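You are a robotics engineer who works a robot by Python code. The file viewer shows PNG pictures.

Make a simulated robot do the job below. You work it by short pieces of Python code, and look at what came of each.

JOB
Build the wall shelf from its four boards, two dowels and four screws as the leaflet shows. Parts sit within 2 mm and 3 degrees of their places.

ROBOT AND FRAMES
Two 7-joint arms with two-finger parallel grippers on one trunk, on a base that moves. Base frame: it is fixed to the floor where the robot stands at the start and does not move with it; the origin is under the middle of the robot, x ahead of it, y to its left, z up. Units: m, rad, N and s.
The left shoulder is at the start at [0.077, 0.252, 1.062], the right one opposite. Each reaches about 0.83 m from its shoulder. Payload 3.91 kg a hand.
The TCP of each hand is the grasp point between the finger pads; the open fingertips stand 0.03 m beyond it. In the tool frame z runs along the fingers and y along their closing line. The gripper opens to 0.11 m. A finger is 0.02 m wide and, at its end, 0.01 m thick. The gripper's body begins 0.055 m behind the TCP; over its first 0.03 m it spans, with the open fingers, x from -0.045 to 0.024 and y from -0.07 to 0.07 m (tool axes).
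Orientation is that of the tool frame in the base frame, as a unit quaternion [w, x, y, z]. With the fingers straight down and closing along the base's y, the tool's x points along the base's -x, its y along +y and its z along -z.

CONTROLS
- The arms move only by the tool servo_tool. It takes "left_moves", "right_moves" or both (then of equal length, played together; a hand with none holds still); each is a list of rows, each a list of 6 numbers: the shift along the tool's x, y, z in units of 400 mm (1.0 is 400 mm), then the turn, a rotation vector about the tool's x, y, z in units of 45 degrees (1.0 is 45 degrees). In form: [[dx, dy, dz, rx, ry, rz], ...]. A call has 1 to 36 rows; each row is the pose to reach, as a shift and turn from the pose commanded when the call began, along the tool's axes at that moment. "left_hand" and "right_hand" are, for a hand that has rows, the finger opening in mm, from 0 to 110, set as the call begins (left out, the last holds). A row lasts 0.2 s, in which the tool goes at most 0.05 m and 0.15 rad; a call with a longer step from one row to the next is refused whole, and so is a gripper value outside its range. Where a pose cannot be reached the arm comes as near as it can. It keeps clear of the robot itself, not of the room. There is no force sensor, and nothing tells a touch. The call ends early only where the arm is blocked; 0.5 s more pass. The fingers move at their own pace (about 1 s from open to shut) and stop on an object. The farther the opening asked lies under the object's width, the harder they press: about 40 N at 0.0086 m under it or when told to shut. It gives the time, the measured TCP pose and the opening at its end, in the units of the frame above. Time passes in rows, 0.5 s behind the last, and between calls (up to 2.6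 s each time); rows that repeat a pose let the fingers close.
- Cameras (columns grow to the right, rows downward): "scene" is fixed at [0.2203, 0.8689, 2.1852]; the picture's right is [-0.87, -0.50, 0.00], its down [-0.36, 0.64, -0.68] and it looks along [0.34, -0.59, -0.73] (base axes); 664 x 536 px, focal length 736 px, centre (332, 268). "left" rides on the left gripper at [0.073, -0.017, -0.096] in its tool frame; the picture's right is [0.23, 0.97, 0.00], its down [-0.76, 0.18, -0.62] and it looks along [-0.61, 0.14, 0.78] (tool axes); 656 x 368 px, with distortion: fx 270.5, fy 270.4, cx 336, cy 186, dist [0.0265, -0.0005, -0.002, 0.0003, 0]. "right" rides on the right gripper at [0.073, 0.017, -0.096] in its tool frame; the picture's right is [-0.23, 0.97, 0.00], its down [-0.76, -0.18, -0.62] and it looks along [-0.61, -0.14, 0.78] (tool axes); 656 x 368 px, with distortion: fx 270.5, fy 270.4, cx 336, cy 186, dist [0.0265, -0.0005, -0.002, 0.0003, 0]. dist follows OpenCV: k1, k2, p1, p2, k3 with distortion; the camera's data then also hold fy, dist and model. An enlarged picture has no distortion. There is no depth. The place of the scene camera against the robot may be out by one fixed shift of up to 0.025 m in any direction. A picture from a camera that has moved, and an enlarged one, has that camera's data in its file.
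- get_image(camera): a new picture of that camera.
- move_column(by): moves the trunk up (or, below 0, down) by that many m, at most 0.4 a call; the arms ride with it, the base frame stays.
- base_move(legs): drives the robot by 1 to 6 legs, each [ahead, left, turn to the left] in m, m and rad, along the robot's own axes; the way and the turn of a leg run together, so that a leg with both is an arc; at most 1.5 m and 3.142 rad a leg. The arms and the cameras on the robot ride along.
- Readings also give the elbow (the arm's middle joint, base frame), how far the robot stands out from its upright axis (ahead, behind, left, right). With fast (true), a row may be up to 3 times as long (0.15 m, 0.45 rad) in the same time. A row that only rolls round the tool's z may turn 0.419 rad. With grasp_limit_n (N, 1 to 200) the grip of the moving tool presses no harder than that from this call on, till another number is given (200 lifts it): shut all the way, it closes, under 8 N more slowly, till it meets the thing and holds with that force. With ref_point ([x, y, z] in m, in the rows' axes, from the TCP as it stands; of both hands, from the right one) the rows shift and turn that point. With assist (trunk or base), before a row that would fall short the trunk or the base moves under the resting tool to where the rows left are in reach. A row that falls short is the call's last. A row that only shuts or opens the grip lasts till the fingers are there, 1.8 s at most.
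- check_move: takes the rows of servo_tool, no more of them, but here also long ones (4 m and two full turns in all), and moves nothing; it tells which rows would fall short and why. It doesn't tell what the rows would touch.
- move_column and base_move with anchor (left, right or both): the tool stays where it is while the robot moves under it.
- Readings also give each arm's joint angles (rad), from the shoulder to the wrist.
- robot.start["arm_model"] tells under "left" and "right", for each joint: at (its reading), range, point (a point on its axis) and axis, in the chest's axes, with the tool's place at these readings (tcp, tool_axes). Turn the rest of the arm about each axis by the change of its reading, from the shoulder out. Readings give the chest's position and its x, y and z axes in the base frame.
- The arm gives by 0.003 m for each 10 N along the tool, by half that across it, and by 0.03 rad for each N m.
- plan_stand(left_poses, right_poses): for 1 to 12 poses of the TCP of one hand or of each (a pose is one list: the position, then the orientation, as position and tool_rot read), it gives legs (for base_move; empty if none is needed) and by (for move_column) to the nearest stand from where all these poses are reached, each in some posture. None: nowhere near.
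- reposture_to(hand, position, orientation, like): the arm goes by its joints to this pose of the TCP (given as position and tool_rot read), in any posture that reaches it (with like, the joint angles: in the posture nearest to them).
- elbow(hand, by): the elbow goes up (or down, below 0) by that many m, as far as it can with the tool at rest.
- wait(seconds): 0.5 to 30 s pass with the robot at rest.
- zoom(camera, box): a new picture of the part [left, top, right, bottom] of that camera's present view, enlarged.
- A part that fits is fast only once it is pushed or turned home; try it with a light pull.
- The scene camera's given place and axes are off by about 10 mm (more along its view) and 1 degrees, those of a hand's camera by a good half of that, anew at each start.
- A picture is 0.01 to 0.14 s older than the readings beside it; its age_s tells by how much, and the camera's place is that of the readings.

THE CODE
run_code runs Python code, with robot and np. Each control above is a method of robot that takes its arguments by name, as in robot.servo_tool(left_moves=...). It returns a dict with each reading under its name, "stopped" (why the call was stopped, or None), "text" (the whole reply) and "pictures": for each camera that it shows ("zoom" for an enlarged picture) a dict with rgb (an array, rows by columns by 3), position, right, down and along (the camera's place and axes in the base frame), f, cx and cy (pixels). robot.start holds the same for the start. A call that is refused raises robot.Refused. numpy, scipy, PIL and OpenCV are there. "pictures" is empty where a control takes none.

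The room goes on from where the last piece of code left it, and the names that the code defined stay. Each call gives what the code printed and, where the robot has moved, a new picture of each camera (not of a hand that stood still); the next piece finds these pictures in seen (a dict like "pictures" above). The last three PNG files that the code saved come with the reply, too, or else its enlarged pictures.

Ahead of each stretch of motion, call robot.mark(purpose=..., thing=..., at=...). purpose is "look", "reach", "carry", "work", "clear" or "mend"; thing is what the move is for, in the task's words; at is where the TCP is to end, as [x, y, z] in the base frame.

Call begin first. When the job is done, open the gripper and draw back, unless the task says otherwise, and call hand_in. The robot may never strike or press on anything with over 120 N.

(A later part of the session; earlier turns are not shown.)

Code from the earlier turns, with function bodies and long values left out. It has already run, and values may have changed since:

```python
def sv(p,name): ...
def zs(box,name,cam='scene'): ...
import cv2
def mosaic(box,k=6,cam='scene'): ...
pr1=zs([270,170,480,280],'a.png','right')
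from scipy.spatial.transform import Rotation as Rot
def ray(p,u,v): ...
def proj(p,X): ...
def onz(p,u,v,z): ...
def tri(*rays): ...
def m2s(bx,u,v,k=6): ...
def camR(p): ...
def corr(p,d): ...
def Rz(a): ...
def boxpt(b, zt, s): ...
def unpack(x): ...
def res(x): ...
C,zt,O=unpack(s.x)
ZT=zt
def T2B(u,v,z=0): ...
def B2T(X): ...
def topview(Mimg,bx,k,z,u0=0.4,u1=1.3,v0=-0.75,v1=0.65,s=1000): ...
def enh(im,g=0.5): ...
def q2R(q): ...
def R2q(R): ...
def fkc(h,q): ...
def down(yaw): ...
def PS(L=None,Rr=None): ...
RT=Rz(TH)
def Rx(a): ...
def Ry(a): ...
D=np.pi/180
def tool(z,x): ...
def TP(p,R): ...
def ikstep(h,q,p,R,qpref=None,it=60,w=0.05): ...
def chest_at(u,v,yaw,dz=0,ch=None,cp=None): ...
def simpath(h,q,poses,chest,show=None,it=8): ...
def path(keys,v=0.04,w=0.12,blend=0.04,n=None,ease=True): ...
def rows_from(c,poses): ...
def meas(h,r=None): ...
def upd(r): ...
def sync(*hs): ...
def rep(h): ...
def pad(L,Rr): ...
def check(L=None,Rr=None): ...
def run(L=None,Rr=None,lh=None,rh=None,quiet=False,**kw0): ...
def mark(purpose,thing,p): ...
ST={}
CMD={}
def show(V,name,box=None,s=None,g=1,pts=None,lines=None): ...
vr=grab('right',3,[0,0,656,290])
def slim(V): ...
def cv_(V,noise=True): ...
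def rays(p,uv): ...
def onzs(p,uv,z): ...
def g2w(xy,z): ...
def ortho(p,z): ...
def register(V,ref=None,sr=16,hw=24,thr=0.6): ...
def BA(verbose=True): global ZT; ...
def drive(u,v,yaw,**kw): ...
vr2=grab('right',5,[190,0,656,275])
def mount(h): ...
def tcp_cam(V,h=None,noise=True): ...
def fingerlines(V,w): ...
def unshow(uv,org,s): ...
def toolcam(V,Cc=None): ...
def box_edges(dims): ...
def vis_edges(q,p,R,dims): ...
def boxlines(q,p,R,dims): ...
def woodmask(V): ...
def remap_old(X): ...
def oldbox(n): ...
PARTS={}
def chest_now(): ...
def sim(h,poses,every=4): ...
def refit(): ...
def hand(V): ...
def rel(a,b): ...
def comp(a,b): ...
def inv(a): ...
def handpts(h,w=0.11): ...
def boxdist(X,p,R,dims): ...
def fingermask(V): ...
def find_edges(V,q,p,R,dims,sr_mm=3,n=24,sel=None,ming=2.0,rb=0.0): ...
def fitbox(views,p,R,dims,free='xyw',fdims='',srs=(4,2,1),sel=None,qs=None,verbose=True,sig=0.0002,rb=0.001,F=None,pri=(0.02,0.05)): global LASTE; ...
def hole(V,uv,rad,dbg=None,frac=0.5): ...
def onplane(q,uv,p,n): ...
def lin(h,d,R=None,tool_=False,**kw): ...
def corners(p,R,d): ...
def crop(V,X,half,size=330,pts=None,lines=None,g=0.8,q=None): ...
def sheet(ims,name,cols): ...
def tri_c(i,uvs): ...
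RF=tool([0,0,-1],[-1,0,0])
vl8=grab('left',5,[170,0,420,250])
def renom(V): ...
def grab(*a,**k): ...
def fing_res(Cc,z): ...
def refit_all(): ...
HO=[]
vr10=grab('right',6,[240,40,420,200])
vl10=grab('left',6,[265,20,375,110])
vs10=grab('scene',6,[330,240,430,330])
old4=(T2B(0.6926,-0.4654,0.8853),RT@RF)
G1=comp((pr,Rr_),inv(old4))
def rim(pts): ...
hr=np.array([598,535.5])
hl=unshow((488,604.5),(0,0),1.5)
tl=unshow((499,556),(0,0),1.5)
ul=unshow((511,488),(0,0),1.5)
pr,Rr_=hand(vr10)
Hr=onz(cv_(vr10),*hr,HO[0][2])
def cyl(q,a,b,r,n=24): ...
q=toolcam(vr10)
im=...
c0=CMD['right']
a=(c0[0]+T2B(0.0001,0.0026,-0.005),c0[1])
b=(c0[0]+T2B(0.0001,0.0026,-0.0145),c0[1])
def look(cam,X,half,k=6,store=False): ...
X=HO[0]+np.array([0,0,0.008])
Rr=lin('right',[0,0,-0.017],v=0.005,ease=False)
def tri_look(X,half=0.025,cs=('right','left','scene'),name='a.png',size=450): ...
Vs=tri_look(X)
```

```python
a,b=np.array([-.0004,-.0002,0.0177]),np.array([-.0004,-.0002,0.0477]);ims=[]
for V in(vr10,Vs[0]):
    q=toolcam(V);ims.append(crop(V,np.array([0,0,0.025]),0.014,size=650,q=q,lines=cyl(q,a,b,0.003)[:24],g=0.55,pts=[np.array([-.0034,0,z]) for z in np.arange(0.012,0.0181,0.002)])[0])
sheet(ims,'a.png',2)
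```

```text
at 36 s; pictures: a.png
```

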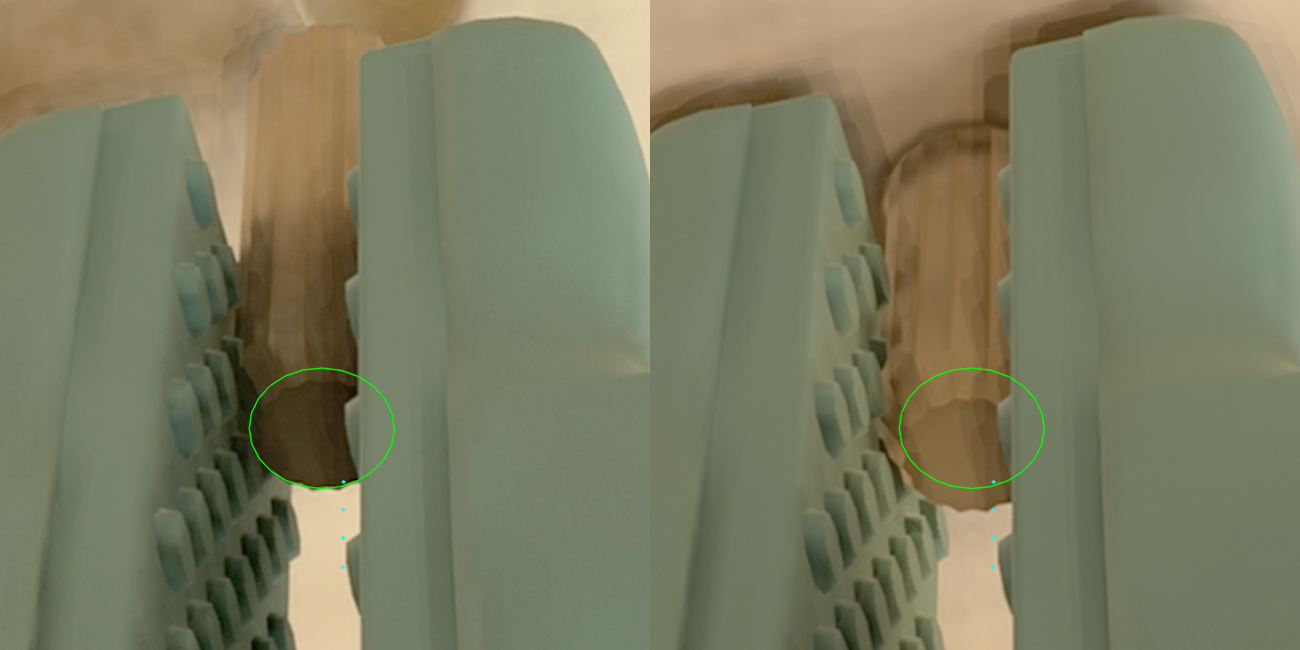

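```python
Rr=lin('right',[-0.0005,-0.0005,-0.006],v=0.003,ease=False)
r=run(None,Rr)
Vs2=tri_look(X,name='b.png');ims=[]
for V in(Vs[0],Vs2[0]):
    q=toolcam(V);ims.append(crop(V,np.array([0,0,0.025]),0.014,size=650,q=q,lines=cyl(q,a,b,0.003)[:24],g=0.55,pts=[np.array([-.0034,0,z]) for z in np.arange(0.012,0.0181,0.002)])[0])
sheet(ims,'a.png',2)
```

```text
right T [ 0.6944 -0.0236  0.8473] err mm [ 1.   0.2 10.4] deg [ 0.18 -0.42  0.24] w 0.0063 q [1.494, 0.586, -1.655, 1.719, 1.218, -1.342, 1.185] elb [ 0.56  -0.287  1.114]
at 37 s; pictures: scene, right, left, b.png, a.png
```

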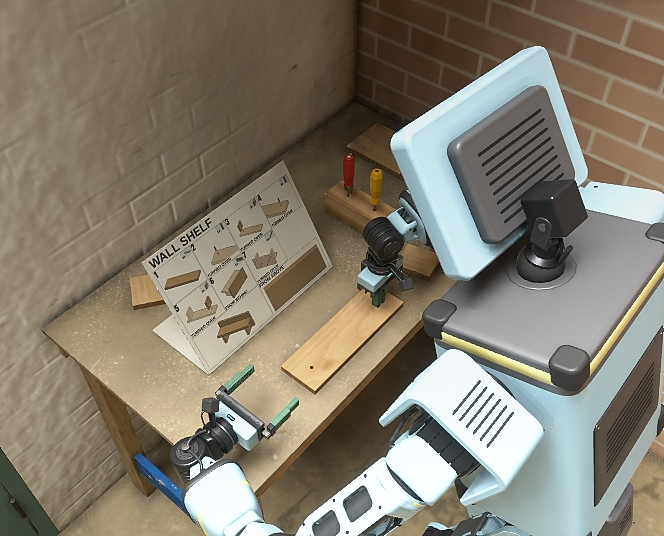

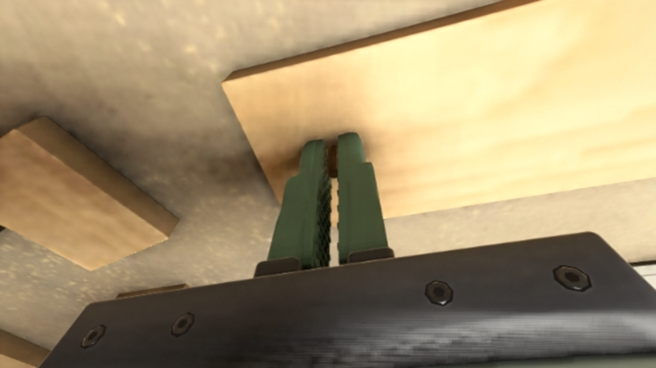

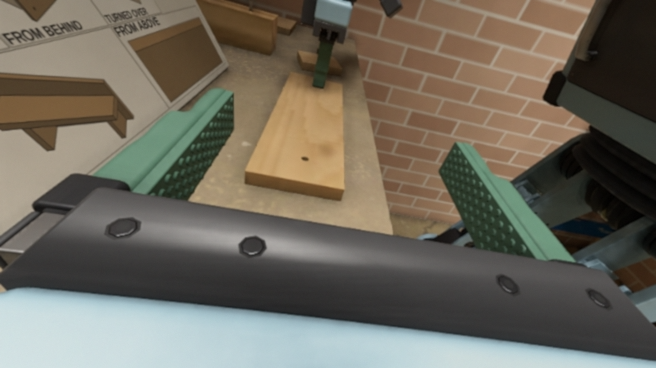

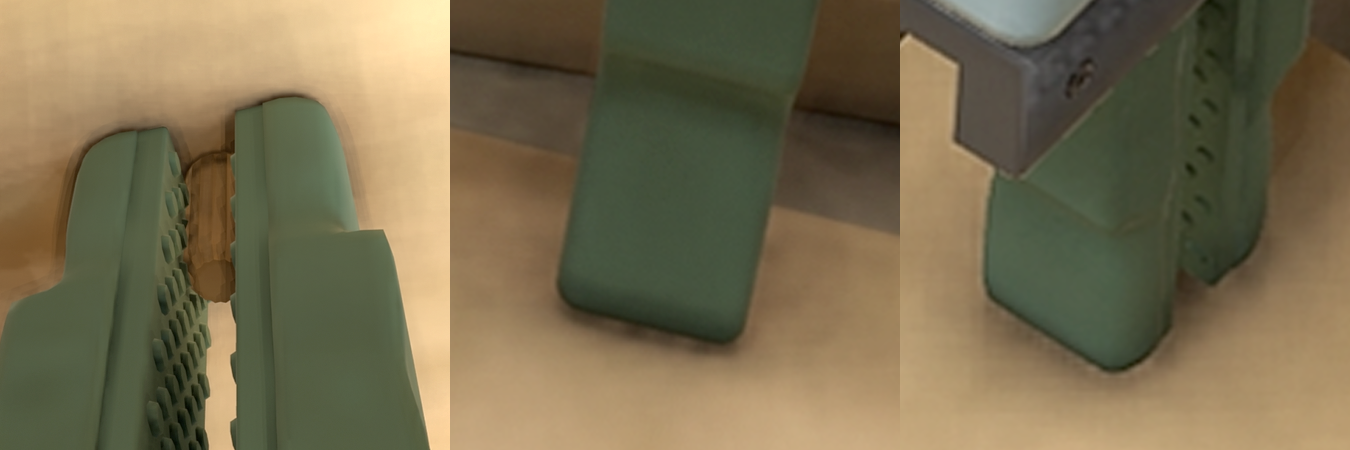

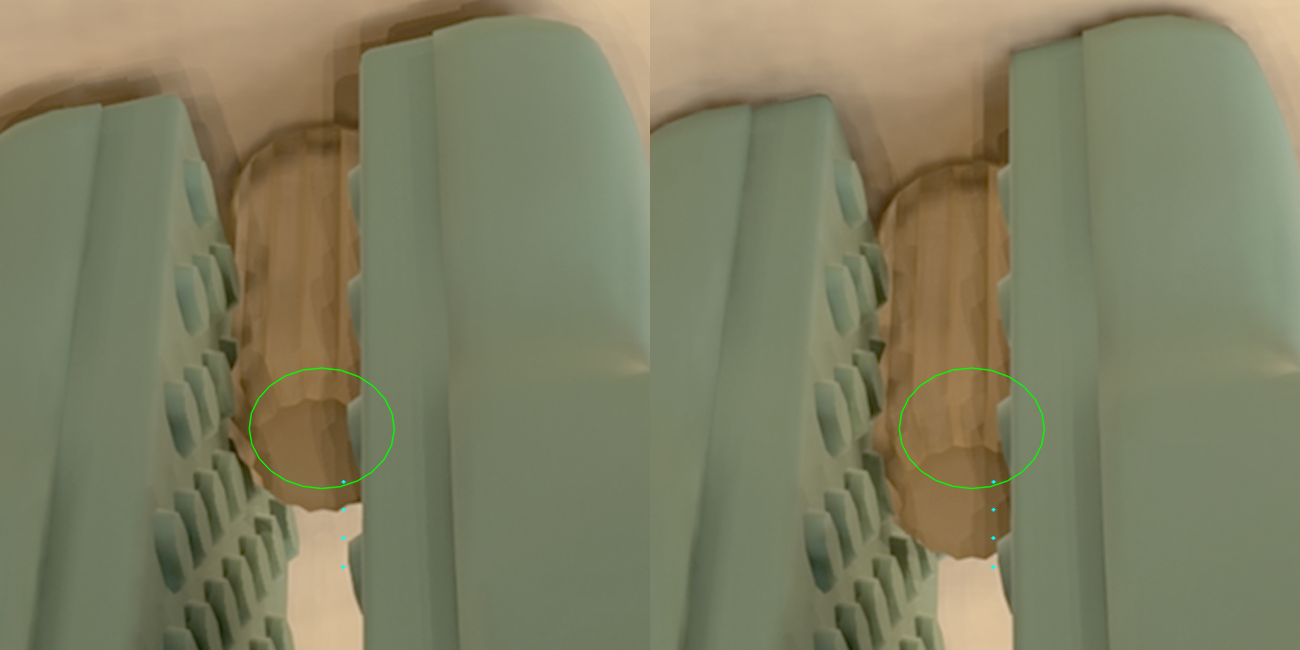

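```python
q=cv_(vr10);L_=[]
for d in(0,0.011,0.013,0.015): L_+=cyl(q,Hr-[0,0,d],Hr-[0,0,d+.001],0.0042)[:24]
im1,_=crop(vr10,Hr,0.008,size=650,lines=L_,g=1.3);im2,_=crop(vr10,Hr,0.008,size=650,g=1.3);sheet([im1,im2],'a.png',2)
```

```text
at 37 s; pictures: a.png
```

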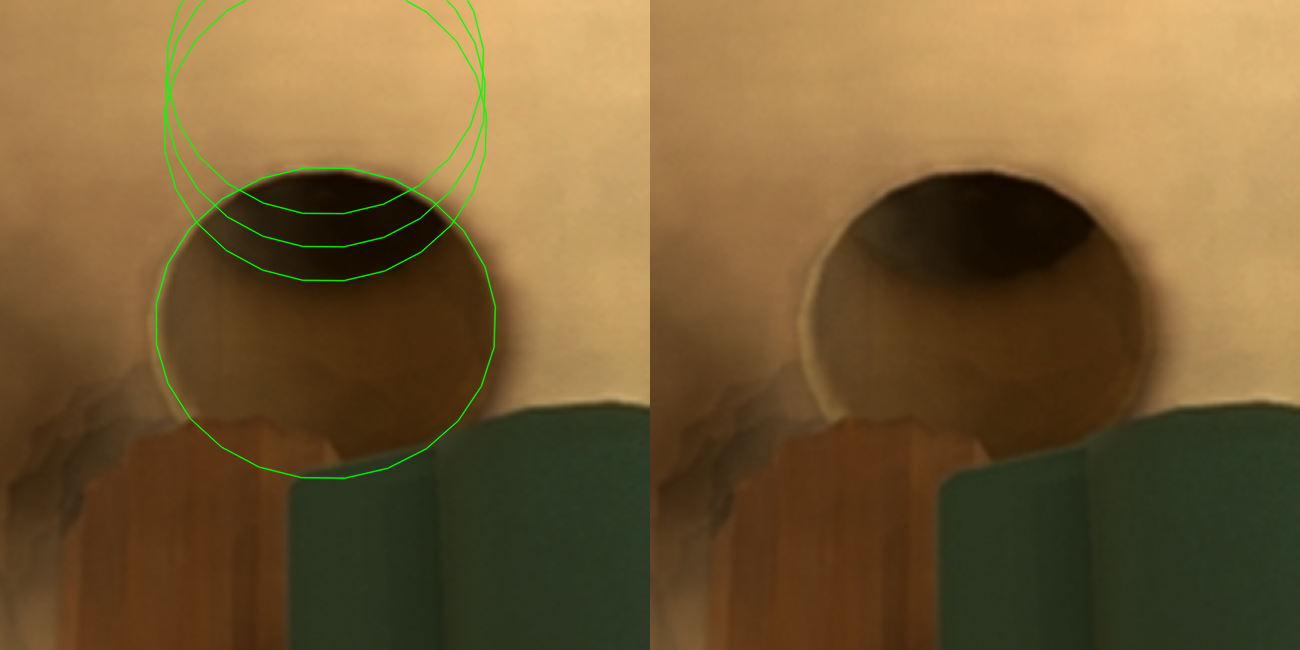

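```python
Rr=lin('right',[0.0005,0,0.0145],v=0.005,ease=False)
mark('work','dowel',Rr[-1][0]);r=run(None,Rr)
Vs3=tri_look(X,half=0.03,name='b.png')
```

```text
right T [ 0.6929 -0.0245  0.8508] err mm [-1.1 -0.6 -0.6] deg [-0.09  0.02  0.12] w 0.0062 q [1.497, 0.593, -1.651, 1.73, 1.222, -1.354, 1.187] elb [ 0.558 -0.289  1.116]
at 38 s; pictures: scene, left, b.png
```

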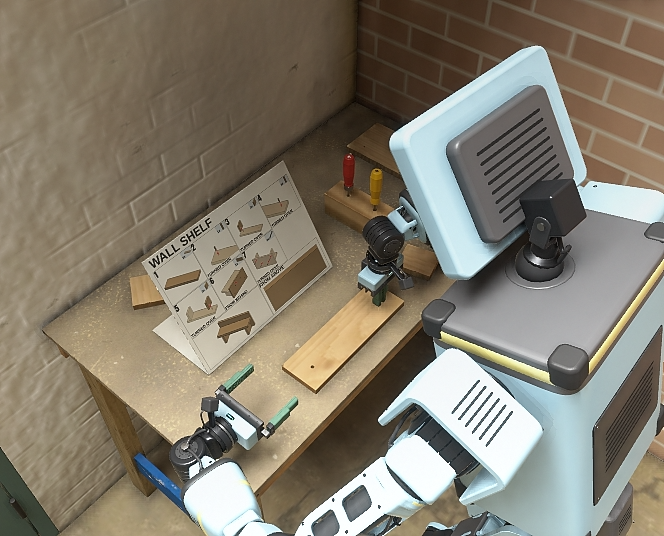

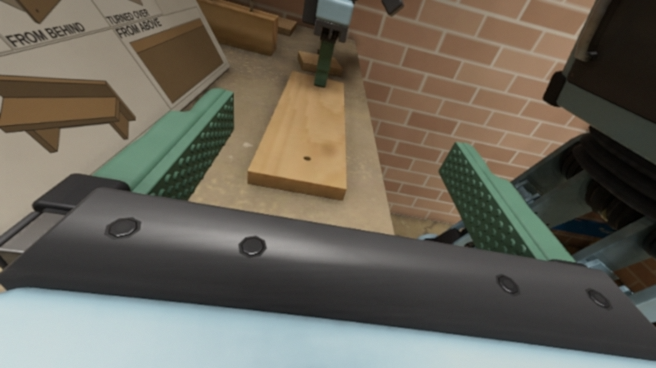

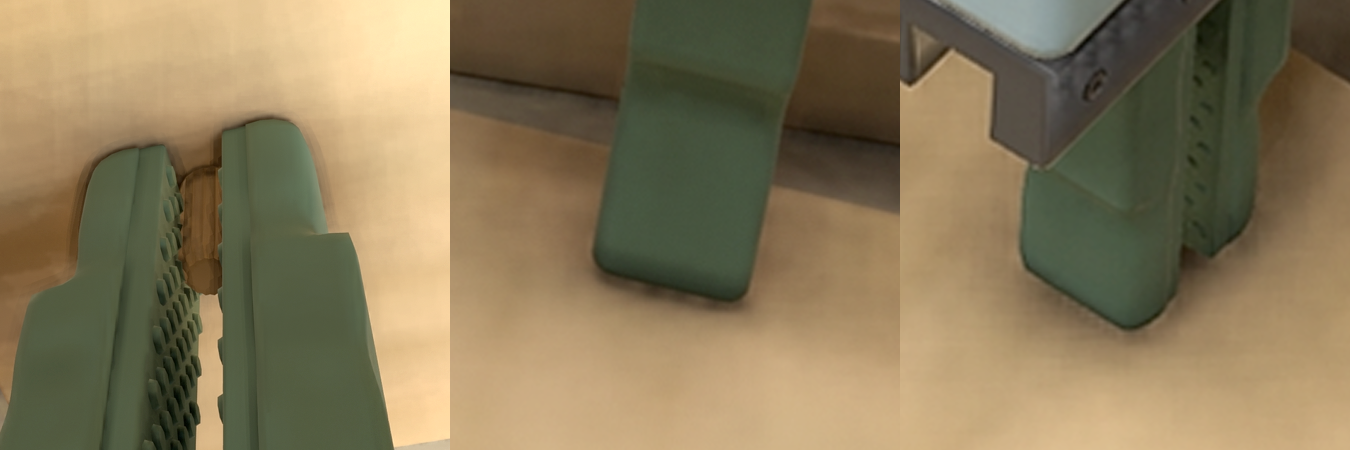

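```python
mark('clear','dowel',CMD['right'][0]-np.array([0,0,0.003]))
run(None,lin('right',[0,0,-0.003],n=1))
DB=np.array([.09,.08,.0175])
pb,Rb,_=PARTS['br1'];pb=np.r_[pb[:2],ZT+DB[2]/2]
def brgrip(al,y=0.018,clr=0.0018,s=1):
    """tool pose in the bracket's frame (bracket flat, dowel edge at -y)"""
    z=np.array([0,-np.sin(al),-np.cos(al)]);x=s*np.array([0,-np.cos(al),np.sin(al)])
    tip=np.array([0,y-0.006*np.tan(al),-DB[2]/2+clr+0.01*abs(np.sin(al))]);return tip-0.03*z,tool(z,x)
AL=40*D;gb=brgrip(AL)
G=comp((pb,Rb),gb);pre=(G[0]+np.array([0,0,0.035])-0.015*G[1][:,2],G[1])
ps,Rs,ds=PARTS['shelf']
def br_on(shelf,s,up=0):
    return comp(shelf[:2],(np.array([0.005,s*0.119,ds[2]/2+0.04+up]),Rx(90*D)))
F=comp(br_on(PARTS['shelf'],-1,0.025),gb)
c0=CMD['right']
P1=[c0]+path([c0,(c0[0]+np.array([0,0,0.045]),c0[1]),(pre[0]+np.array([0,0,0.03]),pre[1]),pre],v=0.04,w=0.135,blend=0.03)
P2=path([pre,G],v=0.02);P3=path([G,(G[0]+np.array([0,0,0.05]),G[1]),(F[0]+np.array([0,0,0.015]),F[1]),F],v=0.04,w=0.13)
o=sim('right',P1+P2+P3);print(check(None,P1+P2+P3))
def minz(h,poses,w=0.11): return np.round([(p+handpts(h,w)@R.T)[:,2].min()-ZT for p,R in poses],3)
print(minz('right',P1+P2+P3))
```

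```text
right T [ 0.6925 -0.0252  0.8479] err mm [-1.5 -1.4 -0.5] deg [ 0.17 -0.31  0.13] w 0.0062 q [1.494, 0.592, -1.651, 1.726, 1.218, -1.347, 1.185] elb [ 0.556 -0.288  1.117]
   right 0 [ 1.48  0.59 -1.63  1.73  1.21 -1.37  1.18] 0.0 elb [ 0.56 -0.29  1.11] wr [ 0.69 -0.02  1.04]
   right 4 [ 1.61  0.6  -1.67  1.76  1.34 -1.49  0.96] 0.0 elb [ 0.56 -0.29  1.15] wr [ 0.7  -0.02  1.08]
   right 8 [ 1.72  0.57 -1.83  1.72  1.38 -1.6   0.47] 0.0 elb [ 0.58 -0.28  1.18] wr [ 0.71 -0.02  1.08]
   right 12 [ 1.8   0.55 -1.97  1.77  1.29 -1.67  0.03] 0.0 elb [ 0.58 -0.28  1.19] wr [ 0.7  -0.02  1.07]
   right 16 [ 1.82  0.6  -2.06  1.88  1.09 -1.73 -0.39] 0.0 elb [ 0.57 -0.29  1.2 ] wr [ 0.66 -0.04  1.05]
   right 20 [ 1.67  0.6  -2.    1.81  0.95 -1.72 -0.45] 0.0 elb [ 0.57 -0.29  1.16] wr [ 0.66 -0.04  1.01]
   right 24 [ 1.58  0.62 -1.94  1.76  0.87 -1.73 -0.49] 0.0 elb [ 0.56 -0.3   1.13] wr [ 0.66 -0.05  0.99]
   right 28 [ 1.66  0.76 -1.79  1.89  1.1  -1.56 -0.55] 0.0 elb [ 0.54 -0.34  1.16] wr [ 0.68 -0.08  1.07]
   right 32 [ 1.51  0.9  -1.51  1.87  1.37 -1.28 -0.71] 0.0 elb [ 0.5  -0.37  1.14] wr [ 0.69 -0.13  1.1 ]
   right 36 [ 1.26  0.94 -1.24  1.79  1.73 -1.04 -0.96] 0.0 elb [ 0.47 -0.38  1.11] wr [ 0.7  -0.18  1.07]
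   right 39 [ 1.06  0.89 -1.04  1.72  1.85 -1.   -1.11] 0.0 elb [ 0.45 -0.37  1.07] wr [ 0.7  -0.19  1.04]
every row is in reach
[0.018 0.028 0.055 0.061 0.059 0.058 0.057 0.057 0.057 0.058 0.059 0.061 0.063 0.066 0.069 0.073 0.076 0.058 0.048 0.044 0.033 0.017 0.006 0.002 0.012 0.039
 0.053 0.055 0.058 0.062 0.066 0.07  0.073 0.077 0.081 0.086 0.092 0.098 0.093 0.088]
at 38 s; pictures: scene, left
```

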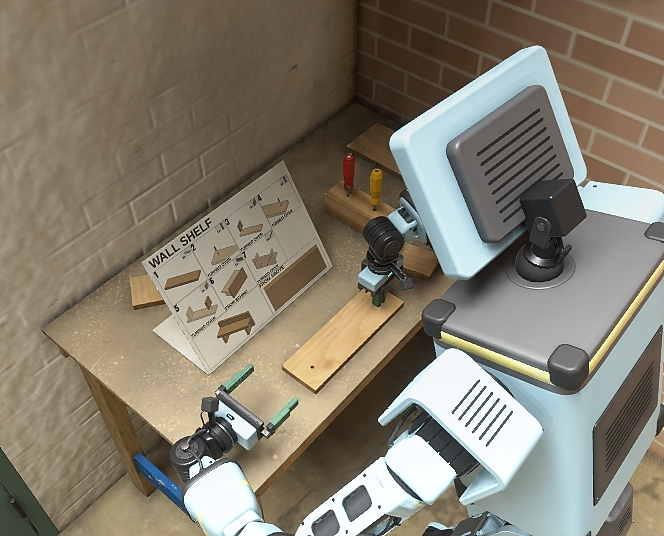

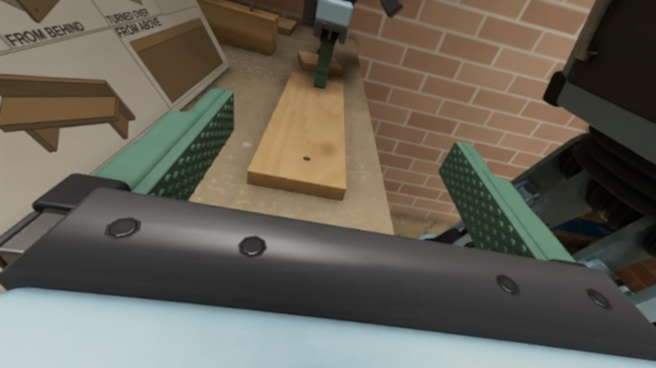

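```python
mark('reach','bracket board',pre[0]);r=run(None,[c0]+P1,rh=110)
vr11=grab('right',3,[100,0,600,280]);vs11=grab('scene',6,[270,220,460,410]);vl11=grab('left',6,[230,20,380,210])
for k in('position','right','down','along','dn'): vl11[k]=vl8[k]
register(vr11,thr=0.5);BA(False);pr,Rr_=hand(vr11)
fb=fitbox([vr11],*rel((pr,Rr_),(pb,Rb)),DB,free='xyz',qs=[toolcam(vr11)],F=np.eye(3),pri=(0.002,0.01))
PARTS['shelf']=fitbox([vs11,vl11],*PARTS['shelf'],free='xyw',rb=0.0013)
show(vr11,'a.png',lines=boxlines(cv_(vr11),pb,Rb,DB));show(vs11,'b.png',lines=boxlines(cv_(vs11),*PARTS['shelf']))
```

```text
right T [ 0.6894 -0.1562  0.8783] err mm [-1.3 -0.2  0.4] deg [-0.33 -0.03 -0.13] w 0.1095 q [1.758, 0.576, -2.086, 1.831, 1.028, -1.691, -0.408] elb [ 0.572 -0.289  1.18 ]
view 19 right ref 0 matches 20 inl 13 rms mm 0.044 mean shift mm [0.0173 1.1507]
tcp fit [ 0.6892 -0.1565  0.8778] fit-cmd mm [-1.6  -0.61 -0.18] cam-cmd [-1.25 -0.58  0.01] read-cmd [-1.34 -0.23  0.37] rot fit-cmd deg [-0.25  0.07 -0.2 ]
fit [-0.0122 -0.0021  0.0788] rv deg [-103.75  104.03  -37.85] dims [90.  80.  17.5] n [130] med mm 0.048 moved [ 0.33 -0.13 -0.59] sd [0.05 0.03 0.09]
fit [0.6999 0.0963 0.8088] rv deg [ 0.    0.   -1.03] dims [ 99.95 320.13  17.48] n [80, 79] med mm 0.059 moved [ -0.11   0.72 -12.85] sd [0.02 0.06 0.28]
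a.png origin (0, 0) scale 0.9333
b.png origin (0, 0) scale 0.9649
at 43 s; pictures: scene, right, left, a.png, b.png
```

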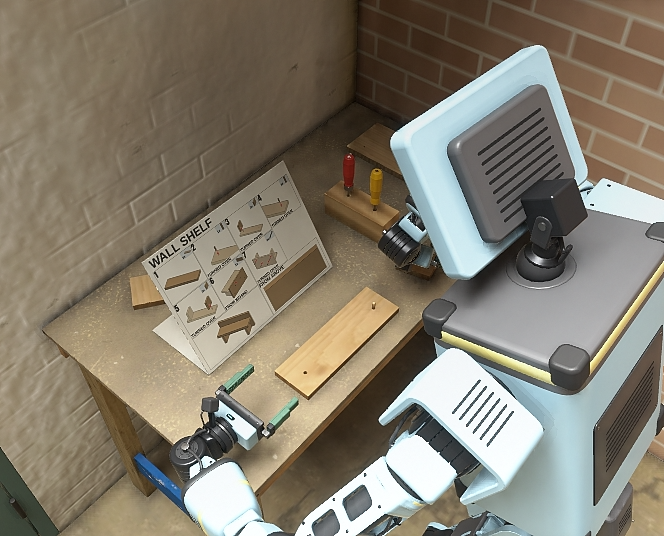

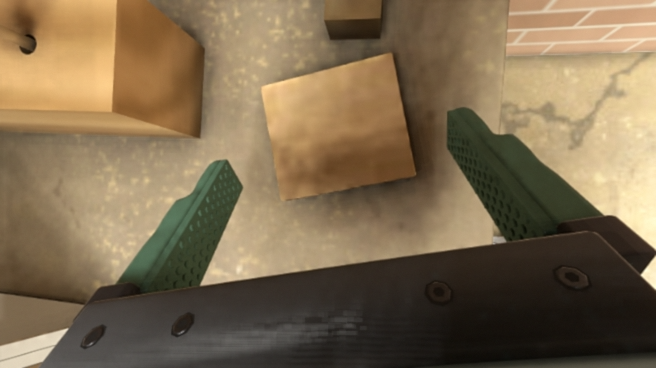

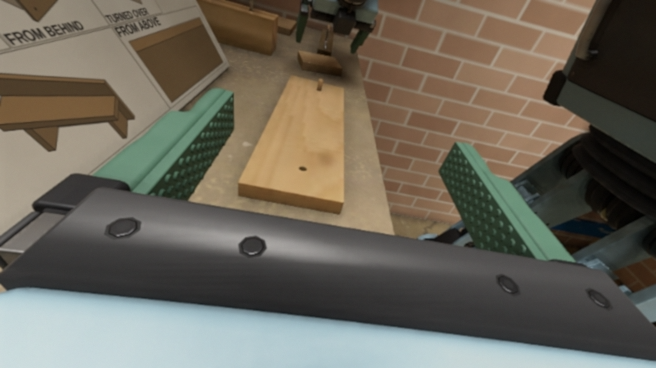

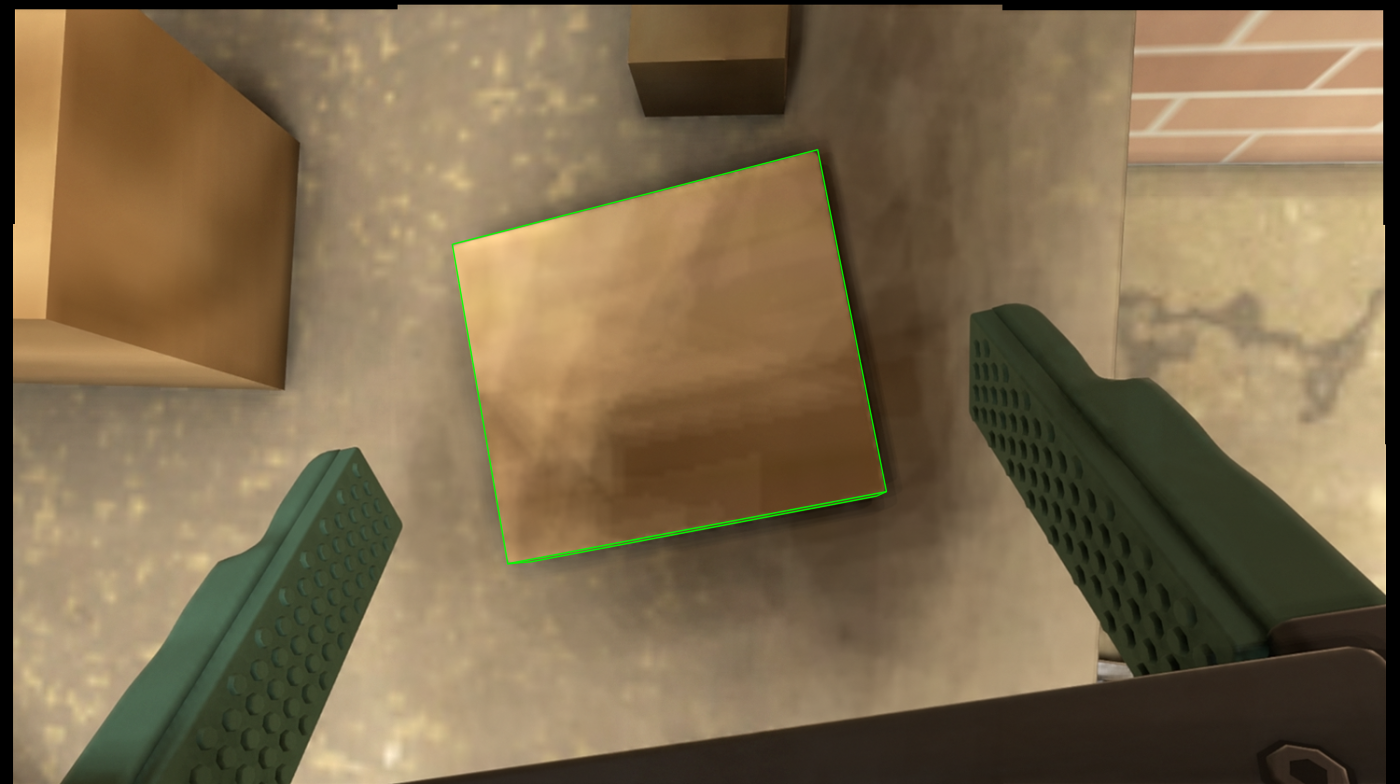

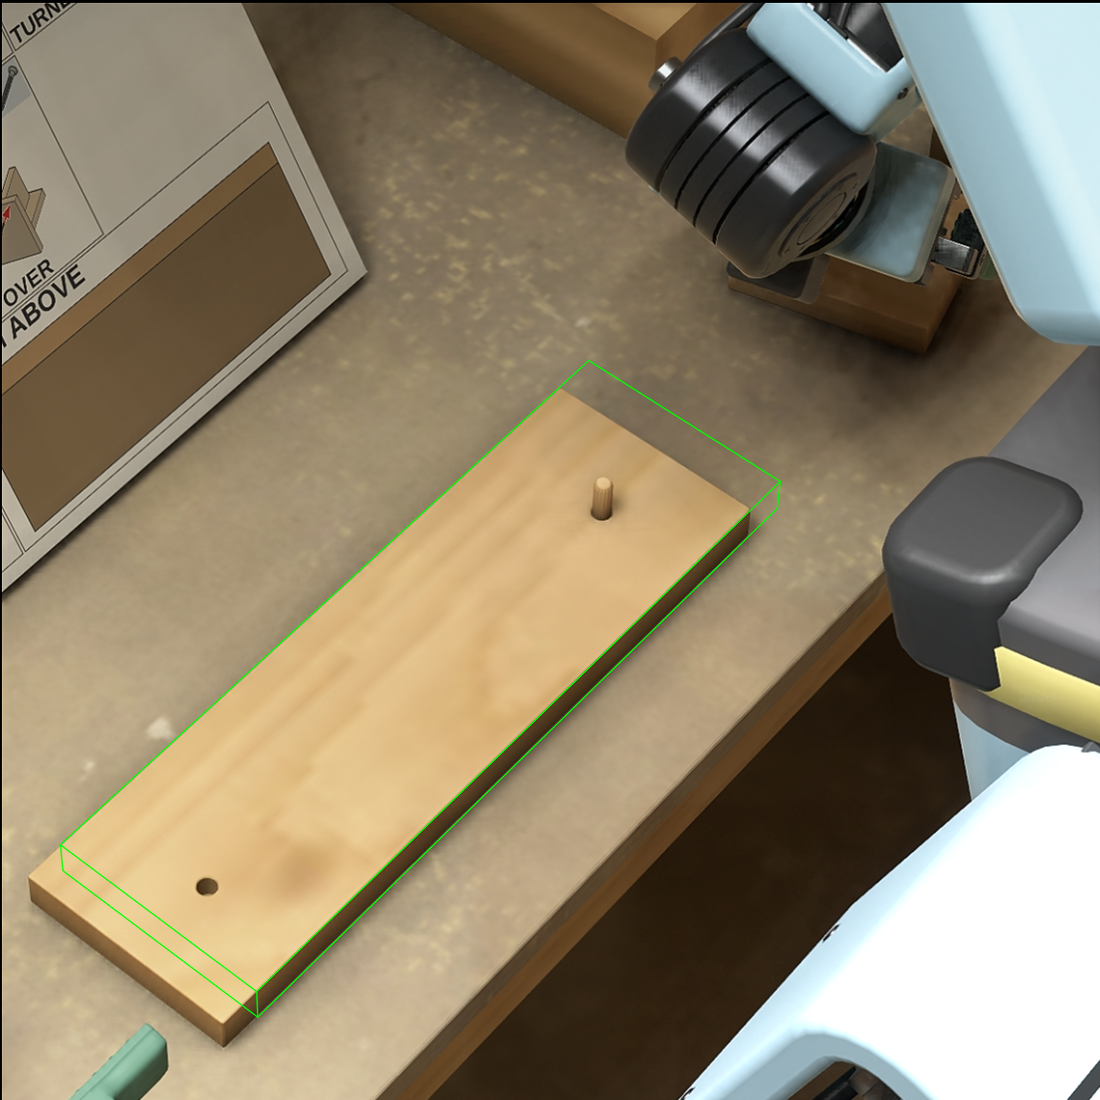

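```python
ps,Rs,ds=PARTS['shelf']
PARTS['shelf']=fitbox([vs11,vl11],ps+T2B(0,0.016,0),Rs,ds,free='xyw',rb=0.0013);ps,Rs,ds=PARTS['shelf']
H0=ps+Rs@np.array([-.005,-.119,ds[2]/2]);ims=[]
for V in(vs11,vl11): q=cv_(V);ims.append(crop(V,H0+[0,0,.009],0.015,size=440,lines=cyl(q,H0,H0+[0,0,.017],0.004)+cyl(q,H0+[0,0,.018],H0,0.003)[:24])[0])
Xp=pb+Rb@np.array([0.045,0.011,0]);ims.append(crop(vl10,Xp,0.015,size=440,pts=[Xp+Rb@np.array([0,d,0]) for d in(-.01,0,.01)],g=0.7)[0])
Xh=pb+Rb@np.array([-0.010,-0.04,0])
for V in(vr,vr2,dict(pr1,cam='right')): ims.append(crop(V,Xh,0.02,size=440,pts=[Xh+Rb@np.array([d,0,0]) for d in(-.01,0,.01)],g=0.5)[0])
sheet(ims,'a.png',3)
```

```text
fit [0.7002 0.115  0.8088] rv deg [ 0.    0.   -1.03] dims [ 99.95 320.13  17.48] n [159, 100] med mm 0.084 moved [0.33 2.71 0.08] sd [0.02 0.03 0.24]
at 43 s; pictures: a.png
```

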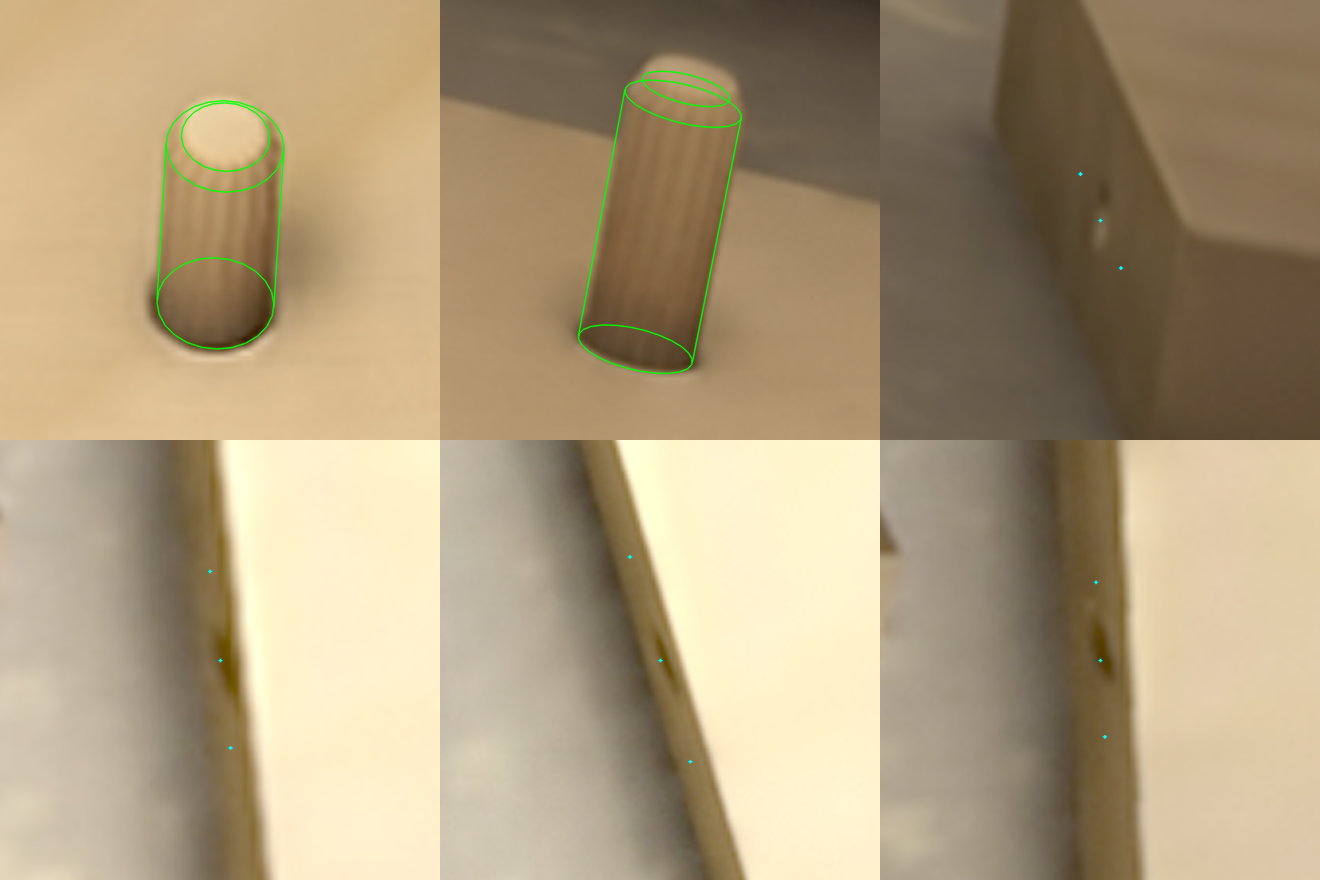

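```python
Gc=(G[0]+T2B(0.0014,0.0004,0.0),G[1])
mark('reach','bracket board',Gc[0]);run(None,path([CMD['right'],Gc],v=0.02))
run(None,[CMD['right']],rh=78)
assert 0.086<ST['right_width']<0.092
F=comp(br_on(PARTS['shelf'],-1,0.026),gb)
Rr=path([Gc,(Gc[0]+np.array([0,0,0.055]),G[1]),(F[0]+T2B(0,-0.015,0.012),F[1]),F],v=0.035,w=0.125,blend=0.025)
print(np.round([corners(*comp(b_,inv(gb)),DB)[:,2].min()-ZT for b_ in Rr],3))
mark('carry','bracket board',F[0]);r=run(None,Rr)
```

```text
right T [ 0.6927 -0.1652  0.8309] err mm [-1.8 -0.3 -0.5] deg [-0.12 -0.05 -0.29] w 0.1095 q [1.682, 0.545, -2.131, 1.724, 0.972, -1.602, -0.405] elb [ 0.575 -0.279  1.157]
right T [ 0.6928 -0.1652  0.8308] err mm [-1.7 -0.3 -0.6] deg [-0.24  0.04 -0.24] w 0.09 q [1.682, 0.545, -2.131, 1.724, 0.972, -1.602, -0.403] elb [ 0.575 -0.279  1.157]
[0.009 0.035 0.052 0.047 0.042 0.038 0.034 0.032 0.031 0.032 0.033 0.036 0.04  0.045 0.052 0.048 0.043]
right T [ 0.7035 -0.0267  0.915 ] err mm [ 0.8 -0.1 -0.8] deg [-0.07 -0.1  -0.5 ] w 0.0899 q [1.408, 0.925, -1.532, 1.742, 2.054, -0.74, -1.145] elb [ 0.486 -0.372  1.124]
at 49 s; pictures: scene, right, left
```

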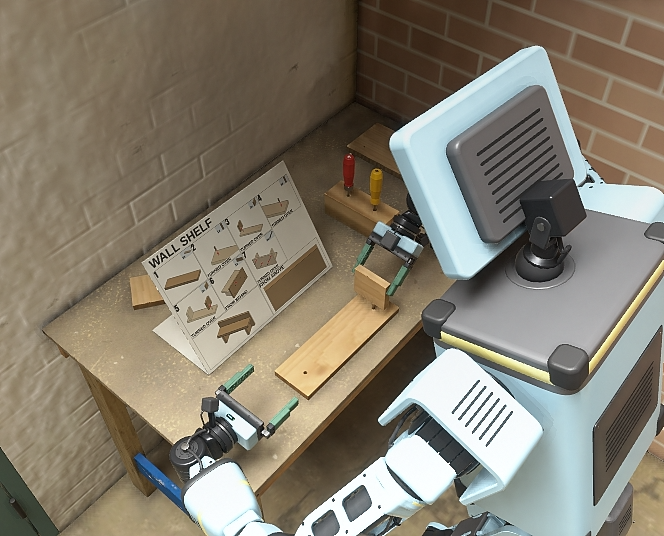

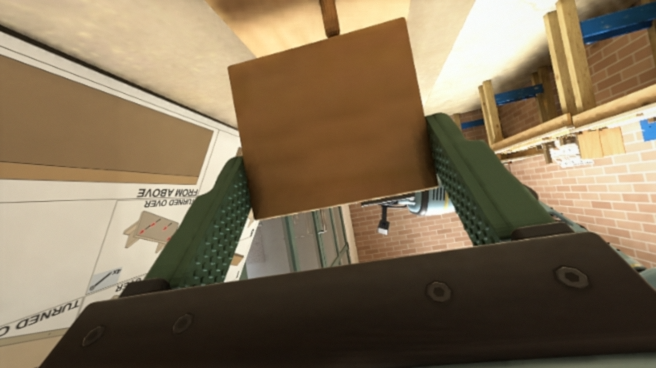

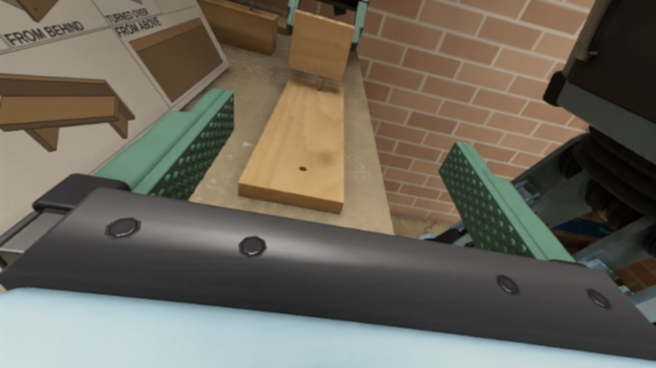

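```python
def samecam(V,ref):
    for k in('position','right','down','along','dn'): V[k]=ref[k]
    return V
vs12=grab('scene',6,[270,240,420,410]);vl12=samecam(grab('left',6,[230,0,380,220]),vl8);vr12=grab('right',4,[190,0,470,240])
pr,Rr_=hand(vr12)
PARTS['shelf']=fitbox([vs12,vl12],*PARTS['shelf'],free='xyw',rb=0.0013,srs=(2,1));ps,Rs,ds=PARTS['shelf']
b0=comp((pr,Rr_),inv(gb))
def rep_br(b,s):
    t=br_on(PARTS['shelf'],s);hb=b[0]+b[1]@np.array([-.01,-.04,0]);ht=t[0]+t[1]@np.array([-.01,-.04,0])
    e=Rs.T@(hb-ht);rv=Rs.T@Rot.from_matrix(b[1]@t[1].T).as_rotvec()
    print('hole vs dowel base mm',np.round(e*1e3,2),'rot deg',np.round(rv/D,2));return e,rv
rep_br(b0,-1)
b1=fitbox([vs12,vl12],*b0,DB,free='xyzrpw',rb=0.001,srs=(3,2,1));rep_br(b1,-1)
bt=fitbox([vr12],*inv(gb),DB,free='xyzrpw',qs=[toolcam(vr12)],F=np.eye(3),rb=0.001,srs=(3,2,1));b2=comp((pr,Rr_),bt[:2]);rep_br(b2,-1)
H0=ps+Rs@np.array([-.005,-.119,ds[2]/2])
def pl(q,L): return [(proj(q,a)[0],proj(q,b)[0]) for a,b in L]
q=cv_(vr12);show(vr12,'a.png',lines=boxlines(q,*b2,DB)+pl(q,cyl(q,H0,H0+[0,0,.0175],.004)),g=0.7,s=1)
sheet([crop(V,b1[0]-[0,0,.015],0.075,size=650,lines=[(b1[0]+b1[1]@(a*DB/2),b1[0]+b1[1]@(b*DB/2)) for a,b,*_ in vis_edges(cv_(V),*b1)]+cyl(cv_(V),H0,H0+[0,0,.0175],.004))[0] for V in(vs12,vl12)],'b.png',2)
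```

```text
tcp fit [ 0.7035 -0.0266  0.9148] fit-cmd mm [ 0.84 -0.09 -0.98] cam-cmd [ 0.84 -0.09 -0.98] read-cmd [ 0.84 -0.13 -0.79] rot fit-cmd deg [-0.05 -0.15 -0.38]
fit [0.7002 0.115  0.8088] rv deg [ 0.    0.   -1.01] dims [ 99.95 320.13  17.48] n [141, 104] med mm 0.089 moved [-0.02 -0.01  0.28] sd [0.02 0.04 0.24]
hole vs dowel base mm [ 1.17 -0.06 24.97] rot deg [-0.04 -0.16 -0.39]
fit [ 0.7032 -0.0057  0.8827] rv deg [89.67 -1.48 -0.42] dims [90.  80.  17.5] n [152, 130] med mm 0.148 moved [-1.   -1.47  0.1  -4.99 -9.08  3.35] sd [0.04 0.06 0.05 1.05 1.1  1.24]
hole vs dowel base mm [ 0.57 -1.77 24.98] rot deg [-0.32 -0.68 -0.2 ]
fit [ 0.0114 -0.0001  0.0369] rv deg [-104.17  104.68  -37.56] dims [90.  80.  17.5] n [75] med mm 0.025 moved [ 1.15 -0.09 -1.05  0.68  8.37 -4.63] sd [0.11 0.06 0.18 3.4  6.67 1.84]
hole vs dowel base mm [ 1.41 -1.97 24.73] rot deg [-0.52 -0.38 -0.25]
a.png origin (0, 0) scale 1
at 49 s; pictures: a.png, b.png
```

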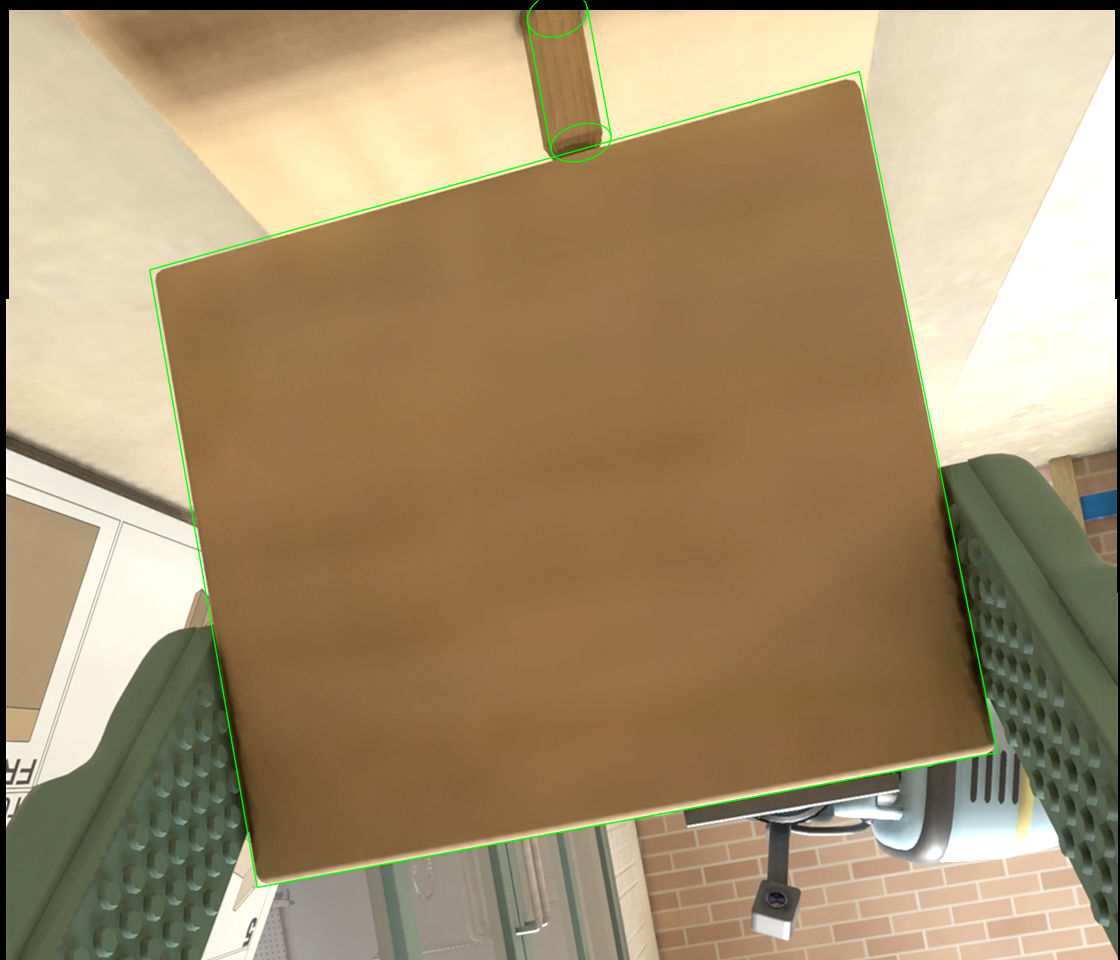

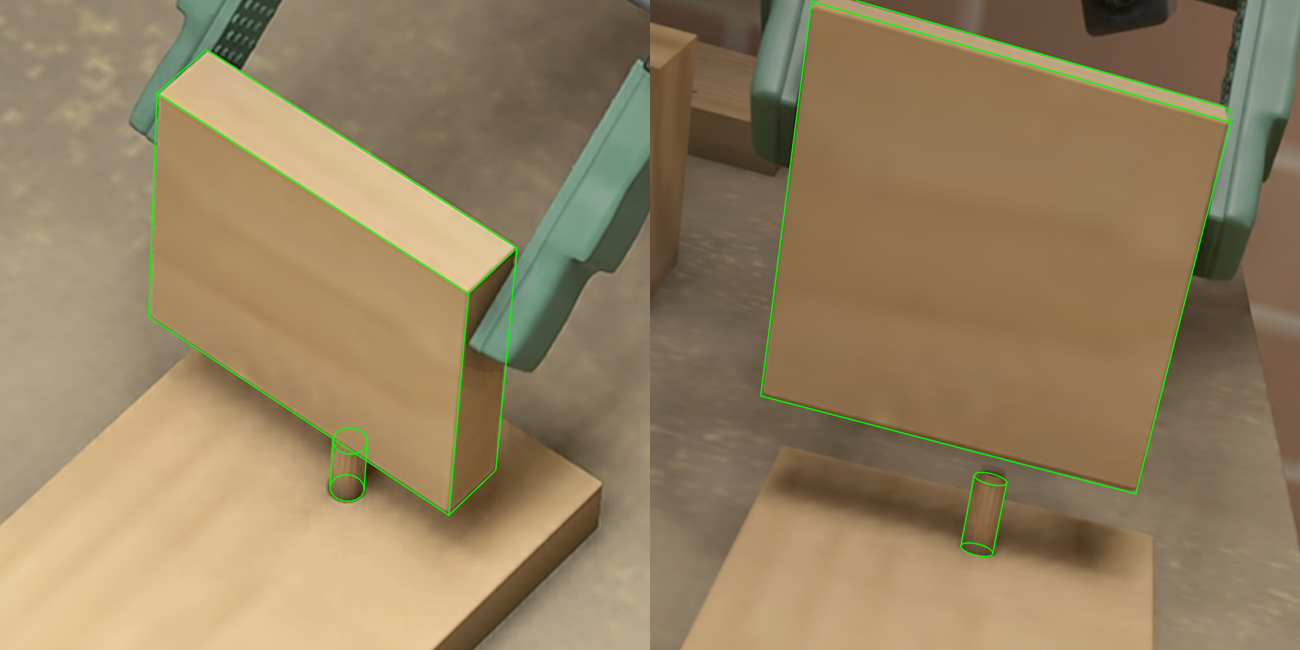

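```python
def nudge(c,piv,dt,drv):
    Q=Rot.from_rotvec(drv).as_matrix();return piv+Q@(c[0]-piv)+dt,Q@c[1]
piv=H0+np.array([0,0,0.025])
a=nudge(CMD['right'],piv,Rs@np.array([-0.00045,0.0018,-0.003]),Rs@np.array([0.4,0.5,0.22])*D)
b=(a[0]-np.array([0,0,0.0105]),a[1])
mark('work','bracket board',b[0]);r=run(None,[a,a]+path([a,b],v=0.0035,ease=False))
def meas_br(b,s,hand_='right',other=None,name='b.png'):
    X=b[0];vs_=look('scene',X,0.11);Vs=[vs_]
    if other is not None: Vs.append(samecam(look(other['cam'],X,0.09),other))
    b1=fitbox(Vs,b[0],b[1],DB,free='xyzrpw',rb=0.001,srs=(4,2,1));rep_br(b1,s)
    sheet([crop(V,b1[0]-[0,0,.015],0.075,size=650,lines=[(b1[0]+b1[1]@(a*DB/2),b1[0]+b1[1]@(b*DB/2)) for a,b,*_ in vis_edges(cv_(V),*b1)]+[(ps+Rs@(a*ds/2),ps+Rs@(b*ds/2)) for a,b,*_ in vis_edges(cv_(V),ps,Rs,ds)])[0] for V in Vs],name,len(Vs))
    return b1
b1=meas_br(comp(meas('right'),bt[:2]),-1,other=vl8)
```

```text
right T [ 0.7035 -0.0258  0.9045] err mm [ 0.6 -0.5  2.5] deg [ 0.11 -0.2  -0.12] w 0.0899 q [1.377, 0.906, -1.52, 1.705, 2.072, -0.75, -1.187] elb [ 0.485 -0.37   1.118]
fit [ 0.7035 -0.0044  0.8712] rv deg [90.08 -0.7  -0.35] dims [90.  80.  17.5] n [152, 130] med mm 0.127 moved [-0.33  0.15 -0.99  0.77 -5.18  2.03] sd [0.04 0.06 0.07 1.15 1.07 1.18]
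hole vs dowel base mm [ 0.55 -0.3  13.66] rot deg [ 0.09 -0.22  0.35]
at 51 s; pictures: scene, right, b.png
```

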